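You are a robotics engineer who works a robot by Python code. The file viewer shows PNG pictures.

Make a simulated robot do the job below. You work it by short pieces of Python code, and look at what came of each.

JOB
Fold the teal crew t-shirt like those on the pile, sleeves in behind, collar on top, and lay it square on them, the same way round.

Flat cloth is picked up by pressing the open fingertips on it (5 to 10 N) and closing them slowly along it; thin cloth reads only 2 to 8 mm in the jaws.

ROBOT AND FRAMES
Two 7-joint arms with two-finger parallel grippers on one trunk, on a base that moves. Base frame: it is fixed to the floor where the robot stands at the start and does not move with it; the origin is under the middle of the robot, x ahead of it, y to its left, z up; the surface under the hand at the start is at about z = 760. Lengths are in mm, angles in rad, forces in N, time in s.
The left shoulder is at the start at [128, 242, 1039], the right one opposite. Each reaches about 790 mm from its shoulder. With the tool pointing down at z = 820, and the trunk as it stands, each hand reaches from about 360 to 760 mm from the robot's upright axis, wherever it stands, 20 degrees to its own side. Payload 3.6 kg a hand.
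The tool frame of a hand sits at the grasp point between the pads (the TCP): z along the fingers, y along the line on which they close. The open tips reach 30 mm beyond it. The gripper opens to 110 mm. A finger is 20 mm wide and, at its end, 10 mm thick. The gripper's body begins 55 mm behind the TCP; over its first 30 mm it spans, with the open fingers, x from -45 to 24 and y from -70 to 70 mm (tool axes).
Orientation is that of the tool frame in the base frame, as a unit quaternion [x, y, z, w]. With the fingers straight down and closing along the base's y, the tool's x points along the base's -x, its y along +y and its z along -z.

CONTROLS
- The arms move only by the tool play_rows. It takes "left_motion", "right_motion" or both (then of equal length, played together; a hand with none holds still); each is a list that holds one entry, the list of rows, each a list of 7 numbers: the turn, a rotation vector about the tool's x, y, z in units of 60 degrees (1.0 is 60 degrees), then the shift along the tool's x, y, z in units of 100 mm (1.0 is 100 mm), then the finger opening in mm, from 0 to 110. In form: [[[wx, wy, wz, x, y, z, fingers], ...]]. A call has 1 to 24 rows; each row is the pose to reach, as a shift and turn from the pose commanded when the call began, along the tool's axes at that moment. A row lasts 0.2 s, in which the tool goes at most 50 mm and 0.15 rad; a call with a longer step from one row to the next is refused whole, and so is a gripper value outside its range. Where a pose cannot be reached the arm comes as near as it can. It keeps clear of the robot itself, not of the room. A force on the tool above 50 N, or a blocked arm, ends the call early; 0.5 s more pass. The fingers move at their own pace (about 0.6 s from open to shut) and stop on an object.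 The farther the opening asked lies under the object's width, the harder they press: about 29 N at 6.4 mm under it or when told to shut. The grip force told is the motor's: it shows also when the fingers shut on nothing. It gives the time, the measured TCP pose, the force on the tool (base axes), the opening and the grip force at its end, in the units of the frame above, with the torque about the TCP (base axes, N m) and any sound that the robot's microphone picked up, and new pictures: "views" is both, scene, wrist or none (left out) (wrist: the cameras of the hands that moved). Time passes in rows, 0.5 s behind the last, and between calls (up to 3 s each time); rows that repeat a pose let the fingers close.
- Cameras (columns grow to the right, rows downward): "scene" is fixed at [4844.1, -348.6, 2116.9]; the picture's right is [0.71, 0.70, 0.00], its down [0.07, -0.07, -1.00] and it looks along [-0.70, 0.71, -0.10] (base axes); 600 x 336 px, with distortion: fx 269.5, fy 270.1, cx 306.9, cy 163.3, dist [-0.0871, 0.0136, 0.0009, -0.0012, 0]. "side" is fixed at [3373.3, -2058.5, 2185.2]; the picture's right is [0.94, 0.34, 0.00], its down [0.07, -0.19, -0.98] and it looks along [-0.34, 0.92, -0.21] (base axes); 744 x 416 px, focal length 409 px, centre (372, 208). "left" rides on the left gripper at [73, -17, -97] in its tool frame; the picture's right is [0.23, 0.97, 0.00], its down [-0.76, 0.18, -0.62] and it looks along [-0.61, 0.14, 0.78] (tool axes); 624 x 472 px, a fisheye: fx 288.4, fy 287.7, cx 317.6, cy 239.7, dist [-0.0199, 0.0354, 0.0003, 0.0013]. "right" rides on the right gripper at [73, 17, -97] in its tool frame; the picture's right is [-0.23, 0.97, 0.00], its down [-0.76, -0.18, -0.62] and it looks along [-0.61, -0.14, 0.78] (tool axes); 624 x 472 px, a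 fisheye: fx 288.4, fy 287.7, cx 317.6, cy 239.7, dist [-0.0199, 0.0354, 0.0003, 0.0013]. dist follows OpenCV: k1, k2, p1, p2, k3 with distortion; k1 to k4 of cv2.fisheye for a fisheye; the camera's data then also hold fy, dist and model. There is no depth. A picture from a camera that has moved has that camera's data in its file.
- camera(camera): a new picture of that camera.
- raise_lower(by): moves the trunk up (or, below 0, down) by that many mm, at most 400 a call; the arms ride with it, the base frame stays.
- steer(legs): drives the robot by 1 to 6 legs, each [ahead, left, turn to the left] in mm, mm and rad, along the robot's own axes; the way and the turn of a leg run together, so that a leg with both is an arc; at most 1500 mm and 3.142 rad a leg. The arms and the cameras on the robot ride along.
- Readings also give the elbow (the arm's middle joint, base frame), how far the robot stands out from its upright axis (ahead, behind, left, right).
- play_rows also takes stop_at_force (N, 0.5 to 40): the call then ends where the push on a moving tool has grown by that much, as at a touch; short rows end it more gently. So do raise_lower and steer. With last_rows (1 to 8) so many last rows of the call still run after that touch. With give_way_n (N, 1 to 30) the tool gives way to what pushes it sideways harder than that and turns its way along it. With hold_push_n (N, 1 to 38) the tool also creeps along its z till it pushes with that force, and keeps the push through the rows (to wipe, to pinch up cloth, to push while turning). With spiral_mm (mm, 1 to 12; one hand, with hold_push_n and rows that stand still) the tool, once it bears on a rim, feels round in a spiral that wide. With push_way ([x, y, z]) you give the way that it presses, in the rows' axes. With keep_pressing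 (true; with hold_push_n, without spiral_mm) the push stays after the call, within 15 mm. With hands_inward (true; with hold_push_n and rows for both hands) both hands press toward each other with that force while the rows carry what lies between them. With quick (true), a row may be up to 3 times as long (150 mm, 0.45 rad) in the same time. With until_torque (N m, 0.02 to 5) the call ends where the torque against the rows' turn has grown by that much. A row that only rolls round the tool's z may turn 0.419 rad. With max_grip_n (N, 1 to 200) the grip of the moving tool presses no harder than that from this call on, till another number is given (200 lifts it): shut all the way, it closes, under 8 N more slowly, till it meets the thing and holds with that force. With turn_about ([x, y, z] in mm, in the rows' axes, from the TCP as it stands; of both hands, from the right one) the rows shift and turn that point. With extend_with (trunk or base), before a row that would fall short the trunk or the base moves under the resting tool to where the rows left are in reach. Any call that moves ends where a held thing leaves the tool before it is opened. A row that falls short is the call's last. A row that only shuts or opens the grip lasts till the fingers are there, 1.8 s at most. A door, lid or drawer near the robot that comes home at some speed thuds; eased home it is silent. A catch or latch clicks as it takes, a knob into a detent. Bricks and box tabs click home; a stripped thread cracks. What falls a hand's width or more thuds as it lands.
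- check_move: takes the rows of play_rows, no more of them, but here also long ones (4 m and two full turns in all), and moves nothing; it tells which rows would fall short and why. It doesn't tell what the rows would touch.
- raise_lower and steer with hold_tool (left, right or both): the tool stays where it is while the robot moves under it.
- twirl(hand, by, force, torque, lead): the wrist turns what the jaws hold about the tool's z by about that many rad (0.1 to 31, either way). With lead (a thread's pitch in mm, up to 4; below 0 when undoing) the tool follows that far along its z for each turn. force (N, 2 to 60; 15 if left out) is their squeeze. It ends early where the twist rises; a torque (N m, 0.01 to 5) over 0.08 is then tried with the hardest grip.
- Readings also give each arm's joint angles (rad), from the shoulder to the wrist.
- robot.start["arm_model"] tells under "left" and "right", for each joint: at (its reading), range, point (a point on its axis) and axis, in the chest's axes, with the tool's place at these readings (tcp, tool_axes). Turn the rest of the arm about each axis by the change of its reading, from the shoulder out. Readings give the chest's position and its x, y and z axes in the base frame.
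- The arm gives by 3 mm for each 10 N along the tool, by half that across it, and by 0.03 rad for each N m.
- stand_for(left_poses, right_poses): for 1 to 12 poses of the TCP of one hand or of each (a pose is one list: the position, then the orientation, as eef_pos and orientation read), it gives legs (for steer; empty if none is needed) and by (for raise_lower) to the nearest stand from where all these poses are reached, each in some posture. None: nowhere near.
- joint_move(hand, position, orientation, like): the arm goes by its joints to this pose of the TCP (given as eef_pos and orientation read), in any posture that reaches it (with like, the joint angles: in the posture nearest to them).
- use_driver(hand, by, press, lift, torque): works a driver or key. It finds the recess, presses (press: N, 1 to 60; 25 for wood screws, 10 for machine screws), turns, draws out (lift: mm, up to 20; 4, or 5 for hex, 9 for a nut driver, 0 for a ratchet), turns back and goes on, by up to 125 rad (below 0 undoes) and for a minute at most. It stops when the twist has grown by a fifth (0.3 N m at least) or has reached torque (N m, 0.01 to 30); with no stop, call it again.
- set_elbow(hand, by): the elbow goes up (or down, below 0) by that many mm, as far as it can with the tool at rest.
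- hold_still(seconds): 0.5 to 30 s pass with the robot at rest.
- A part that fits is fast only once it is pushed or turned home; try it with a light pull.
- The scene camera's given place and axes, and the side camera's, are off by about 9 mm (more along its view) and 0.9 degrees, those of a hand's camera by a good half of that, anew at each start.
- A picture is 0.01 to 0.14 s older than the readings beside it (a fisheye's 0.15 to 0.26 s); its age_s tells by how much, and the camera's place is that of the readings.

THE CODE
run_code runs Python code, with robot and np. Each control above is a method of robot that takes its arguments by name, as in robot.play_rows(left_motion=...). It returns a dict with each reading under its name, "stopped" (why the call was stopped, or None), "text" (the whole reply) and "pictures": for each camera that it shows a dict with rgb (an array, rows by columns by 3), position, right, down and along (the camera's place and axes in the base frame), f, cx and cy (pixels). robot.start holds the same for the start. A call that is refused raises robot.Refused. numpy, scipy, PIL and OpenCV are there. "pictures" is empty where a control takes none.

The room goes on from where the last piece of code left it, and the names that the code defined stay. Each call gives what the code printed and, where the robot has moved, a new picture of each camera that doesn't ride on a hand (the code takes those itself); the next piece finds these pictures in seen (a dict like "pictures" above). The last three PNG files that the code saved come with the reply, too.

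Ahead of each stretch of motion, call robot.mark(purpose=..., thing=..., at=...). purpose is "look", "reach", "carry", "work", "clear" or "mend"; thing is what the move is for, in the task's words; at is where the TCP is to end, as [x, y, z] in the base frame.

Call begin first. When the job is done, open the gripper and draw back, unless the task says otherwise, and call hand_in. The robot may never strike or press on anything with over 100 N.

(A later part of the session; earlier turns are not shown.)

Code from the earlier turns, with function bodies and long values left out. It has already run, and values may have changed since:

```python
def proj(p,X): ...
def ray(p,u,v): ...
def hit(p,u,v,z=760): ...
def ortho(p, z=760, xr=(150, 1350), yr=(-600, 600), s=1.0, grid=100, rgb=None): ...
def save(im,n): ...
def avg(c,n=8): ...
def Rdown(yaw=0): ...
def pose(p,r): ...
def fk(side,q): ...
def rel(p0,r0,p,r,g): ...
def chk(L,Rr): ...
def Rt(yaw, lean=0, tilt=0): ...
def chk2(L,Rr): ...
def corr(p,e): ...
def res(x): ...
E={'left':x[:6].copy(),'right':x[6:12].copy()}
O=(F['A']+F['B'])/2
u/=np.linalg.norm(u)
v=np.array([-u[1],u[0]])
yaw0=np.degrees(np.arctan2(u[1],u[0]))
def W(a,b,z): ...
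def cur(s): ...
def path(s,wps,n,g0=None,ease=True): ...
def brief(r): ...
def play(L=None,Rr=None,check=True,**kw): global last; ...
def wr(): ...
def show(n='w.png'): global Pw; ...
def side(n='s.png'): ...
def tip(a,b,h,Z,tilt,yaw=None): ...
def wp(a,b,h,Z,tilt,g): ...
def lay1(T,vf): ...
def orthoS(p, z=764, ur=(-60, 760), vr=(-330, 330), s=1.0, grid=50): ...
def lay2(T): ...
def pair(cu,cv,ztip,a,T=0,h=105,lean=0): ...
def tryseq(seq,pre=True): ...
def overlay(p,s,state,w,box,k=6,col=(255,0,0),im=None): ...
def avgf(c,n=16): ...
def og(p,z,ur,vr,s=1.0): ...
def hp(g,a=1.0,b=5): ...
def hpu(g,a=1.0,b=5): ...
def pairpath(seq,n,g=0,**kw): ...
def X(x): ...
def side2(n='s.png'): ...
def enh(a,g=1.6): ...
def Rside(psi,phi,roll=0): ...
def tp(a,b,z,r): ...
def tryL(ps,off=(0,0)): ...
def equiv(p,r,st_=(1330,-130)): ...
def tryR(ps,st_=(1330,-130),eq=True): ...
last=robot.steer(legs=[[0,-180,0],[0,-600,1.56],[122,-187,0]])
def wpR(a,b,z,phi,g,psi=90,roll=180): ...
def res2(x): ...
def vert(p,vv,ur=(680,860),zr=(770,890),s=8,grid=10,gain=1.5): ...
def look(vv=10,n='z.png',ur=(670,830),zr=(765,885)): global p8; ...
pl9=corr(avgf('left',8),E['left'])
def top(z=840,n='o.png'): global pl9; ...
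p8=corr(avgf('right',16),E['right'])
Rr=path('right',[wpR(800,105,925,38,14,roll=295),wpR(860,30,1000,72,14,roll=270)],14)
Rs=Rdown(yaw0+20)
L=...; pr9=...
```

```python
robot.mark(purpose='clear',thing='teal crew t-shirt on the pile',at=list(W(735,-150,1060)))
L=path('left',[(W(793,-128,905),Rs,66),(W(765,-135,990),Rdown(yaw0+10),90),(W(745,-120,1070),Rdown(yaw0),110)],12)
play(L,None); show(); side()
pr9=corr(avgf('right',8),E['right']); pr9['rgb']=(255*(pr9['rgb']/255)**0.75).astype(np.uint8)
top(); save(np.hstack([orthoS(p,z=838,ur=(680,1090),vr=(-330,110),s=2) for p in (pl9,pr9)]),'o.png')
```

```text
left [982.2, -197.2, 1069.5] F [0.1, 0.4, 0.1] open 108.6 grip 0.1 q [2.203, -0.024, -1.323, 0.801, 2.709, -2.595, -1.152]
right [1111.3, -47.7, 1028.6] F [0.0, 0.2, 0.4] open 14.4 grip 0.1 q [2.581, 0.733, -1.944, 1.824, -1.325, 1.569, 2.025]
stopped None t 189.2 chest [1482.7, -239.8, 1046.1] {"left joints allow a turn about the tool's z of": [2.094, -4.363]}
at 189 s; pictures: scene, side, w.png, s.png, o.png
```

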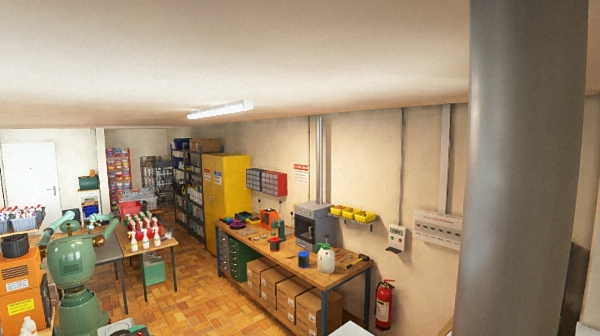

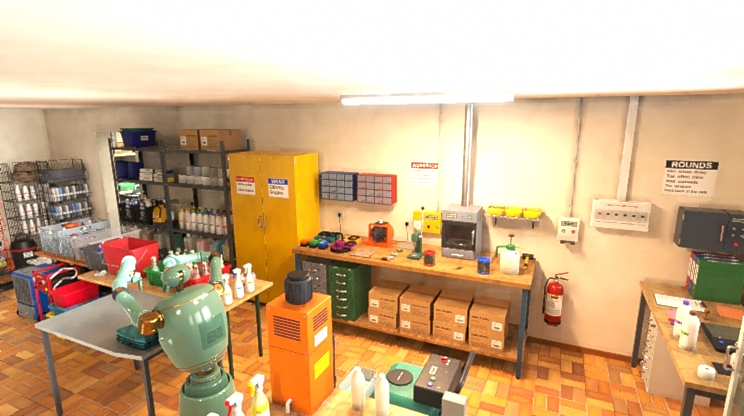

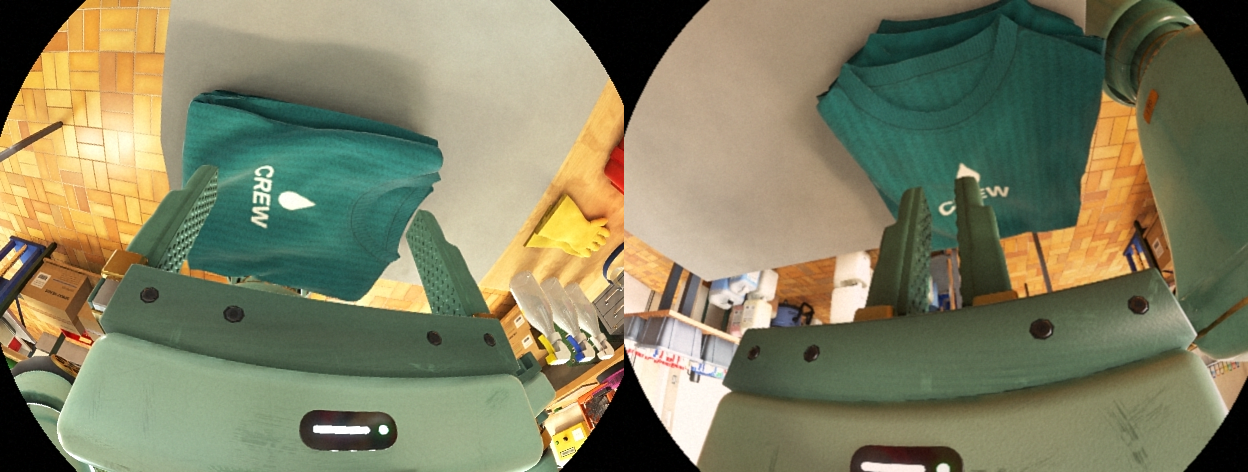

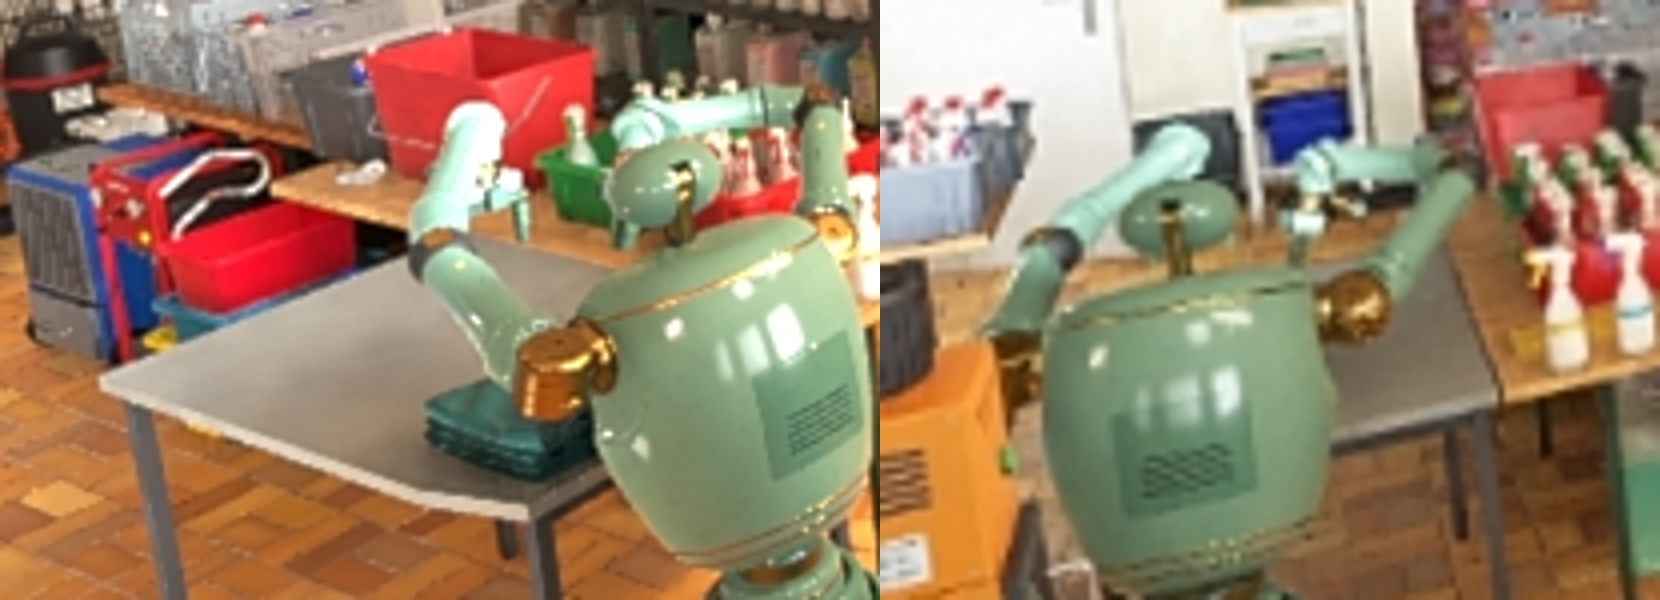

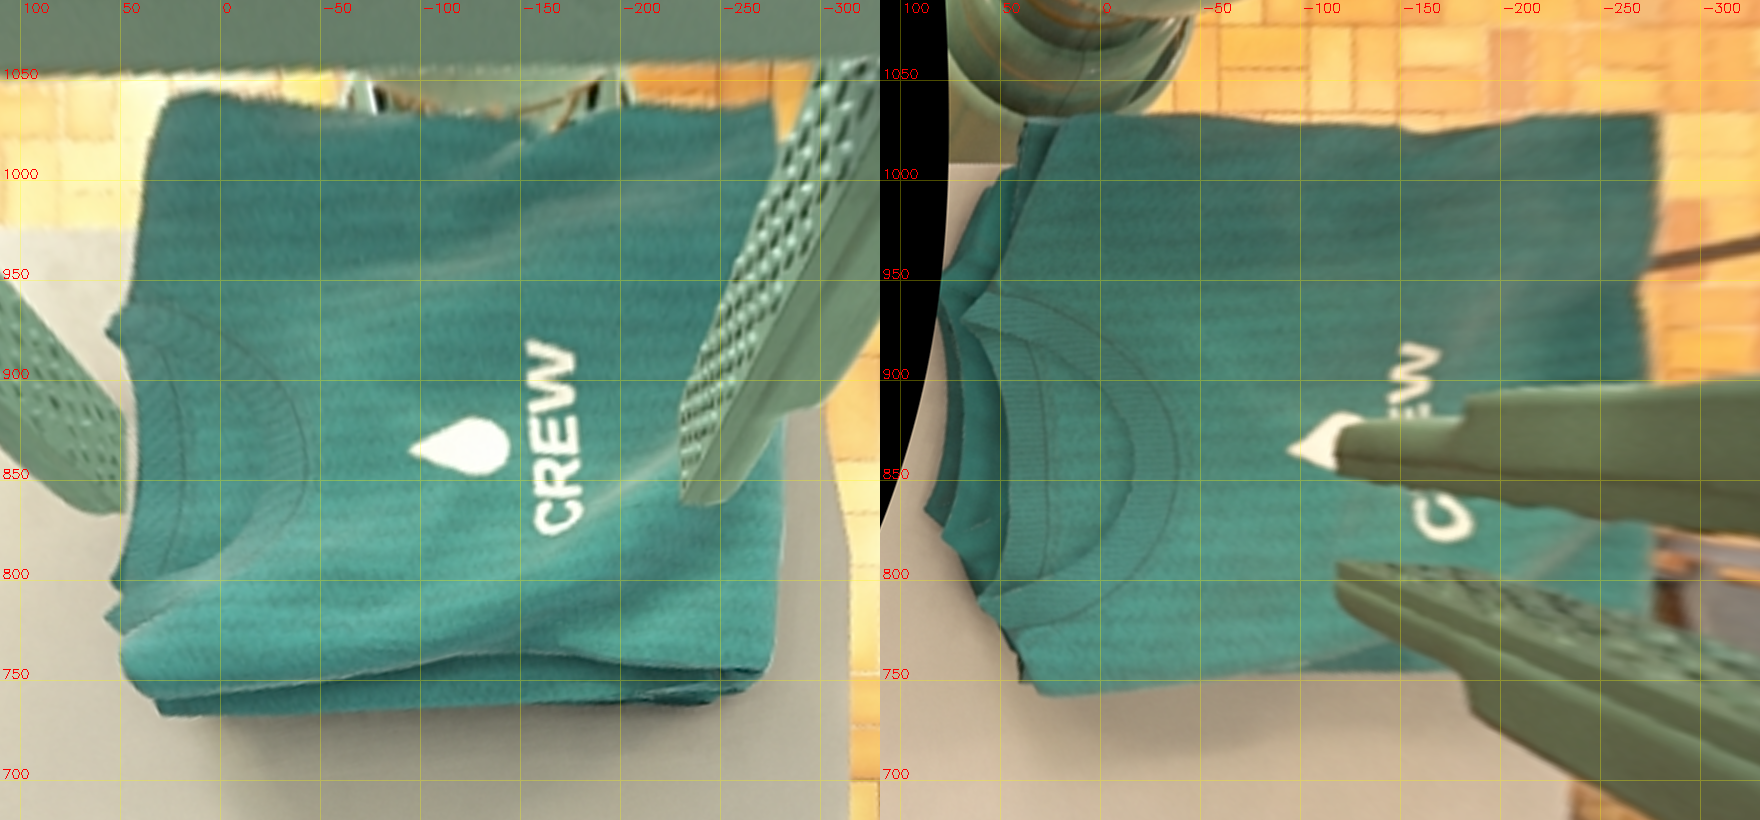

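```python
robot.mark(purpose='clear',thing='teal crew t-shirt on the pile',at=list(W(860,85,1080)))
Rr=path('right',[wpR(860,75,1050,72,110,roll=270)],5)
play(None,Rr); show()
pr9=corr(avgf('right',8),E['right']); pr9['rgb']=(255*(pr9['rgb']/255)**0.75).astype(np.uint8)
top(); save(np.hstack([orthoS(p,z=838,ur=(680,1090),vr=(-330,110),s=2) for p in (pl9,pr9)]),'o.png')
```

```text
left [981.9, -197.5, 1069.0] F [0.2, 0.1, 0.1] open 108.6 grip 0.1 q [2.201, -0.023, -1.321, 0.805, 2.707, -2.594, -1.152]
right [1112.8, -3.2, 1078.2] F [0.0, 0.3, 0.5] open 110.1 grip 0.2 q [2.679, 0.785, -1.963, 1.707, -1.339, 1.784, 1.819]
stopped None t 190.5 chest [1482.5, -239.9, 1046.0] {"right joints allow a turn about the tool's z of": [1.222, -4.712]}
at 191 s; pictures: scene, side, w.png, o.png
```

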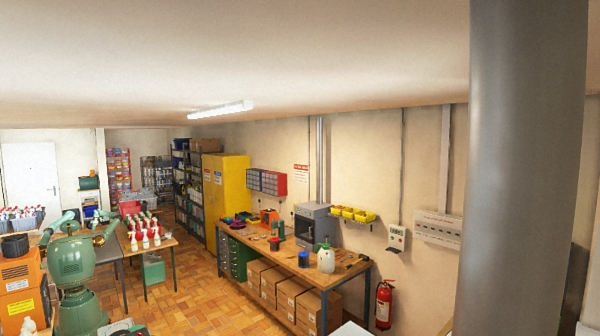

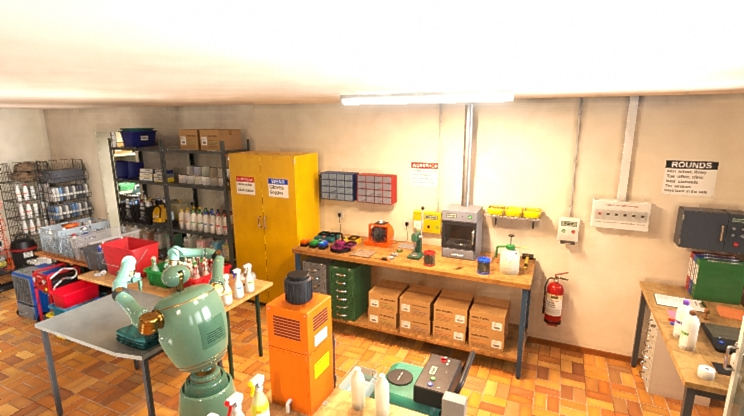

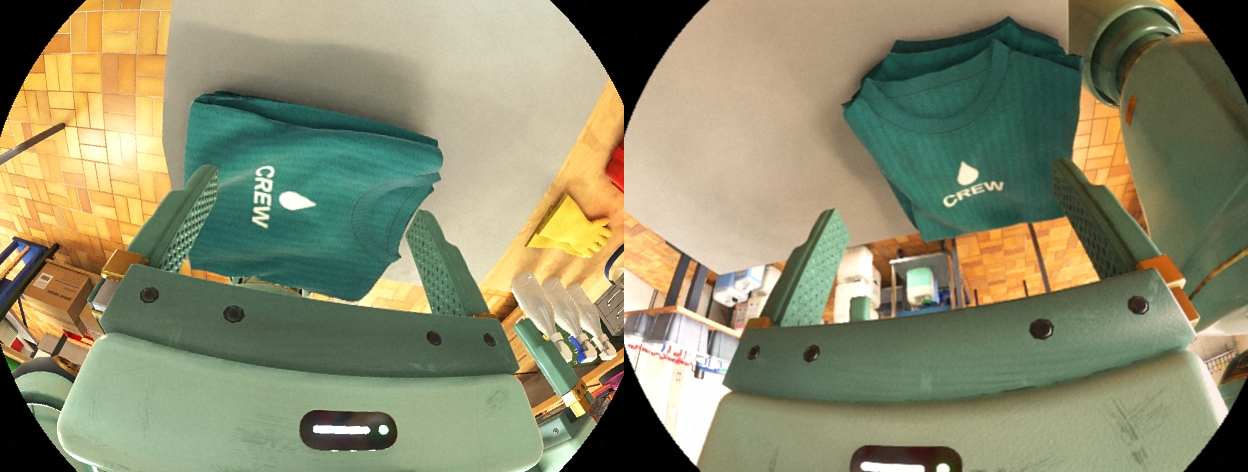

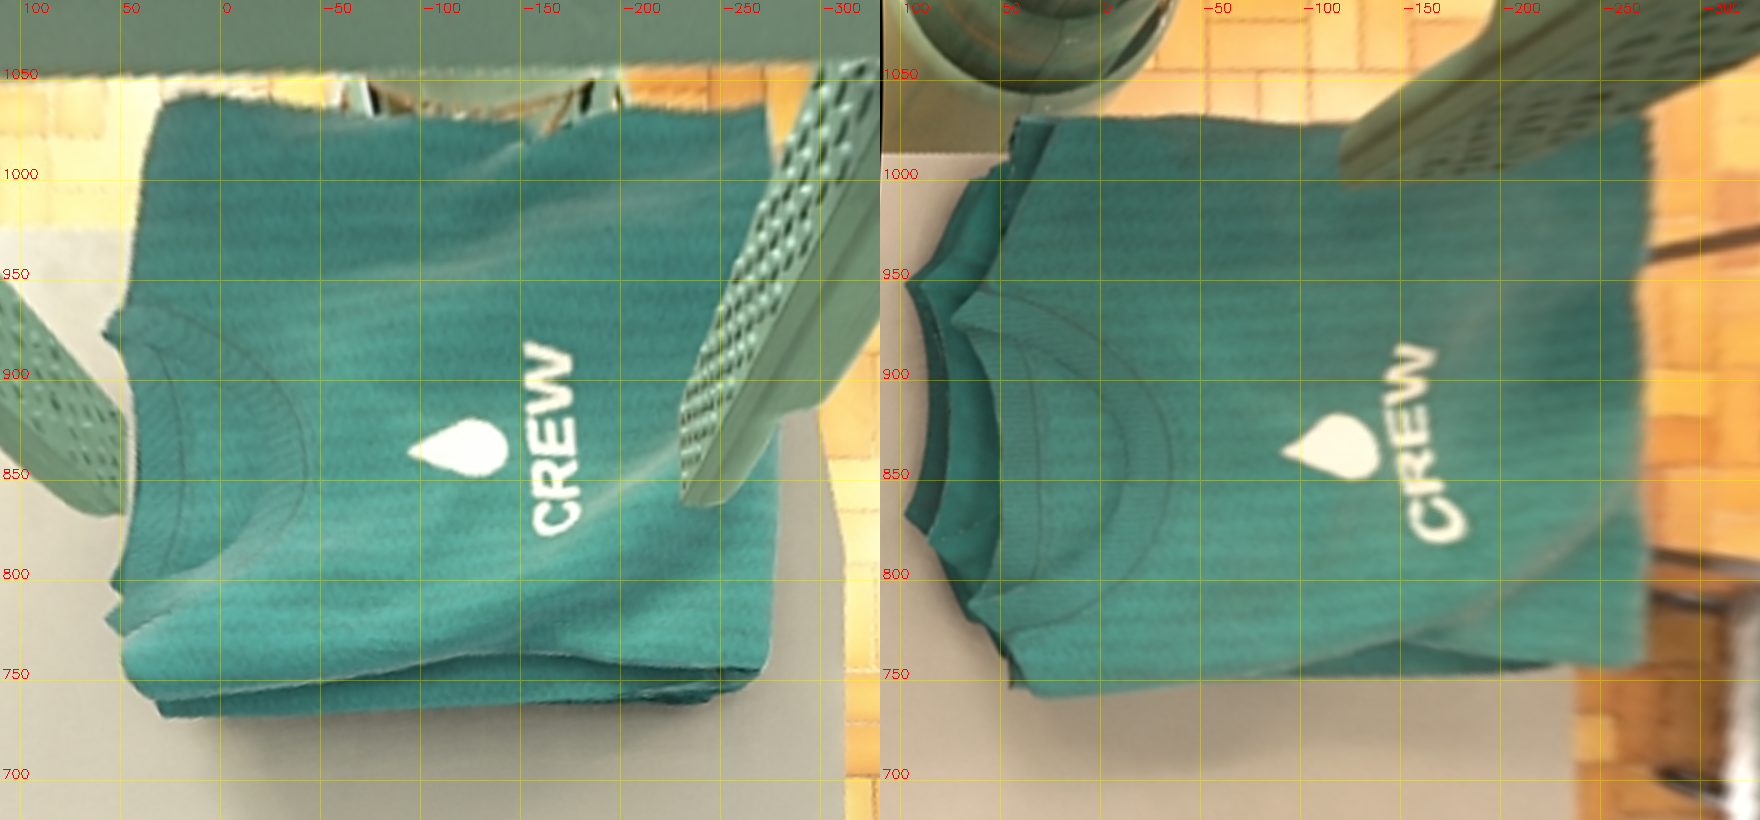

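Request:
hand_in()

```text
Handed in.
```

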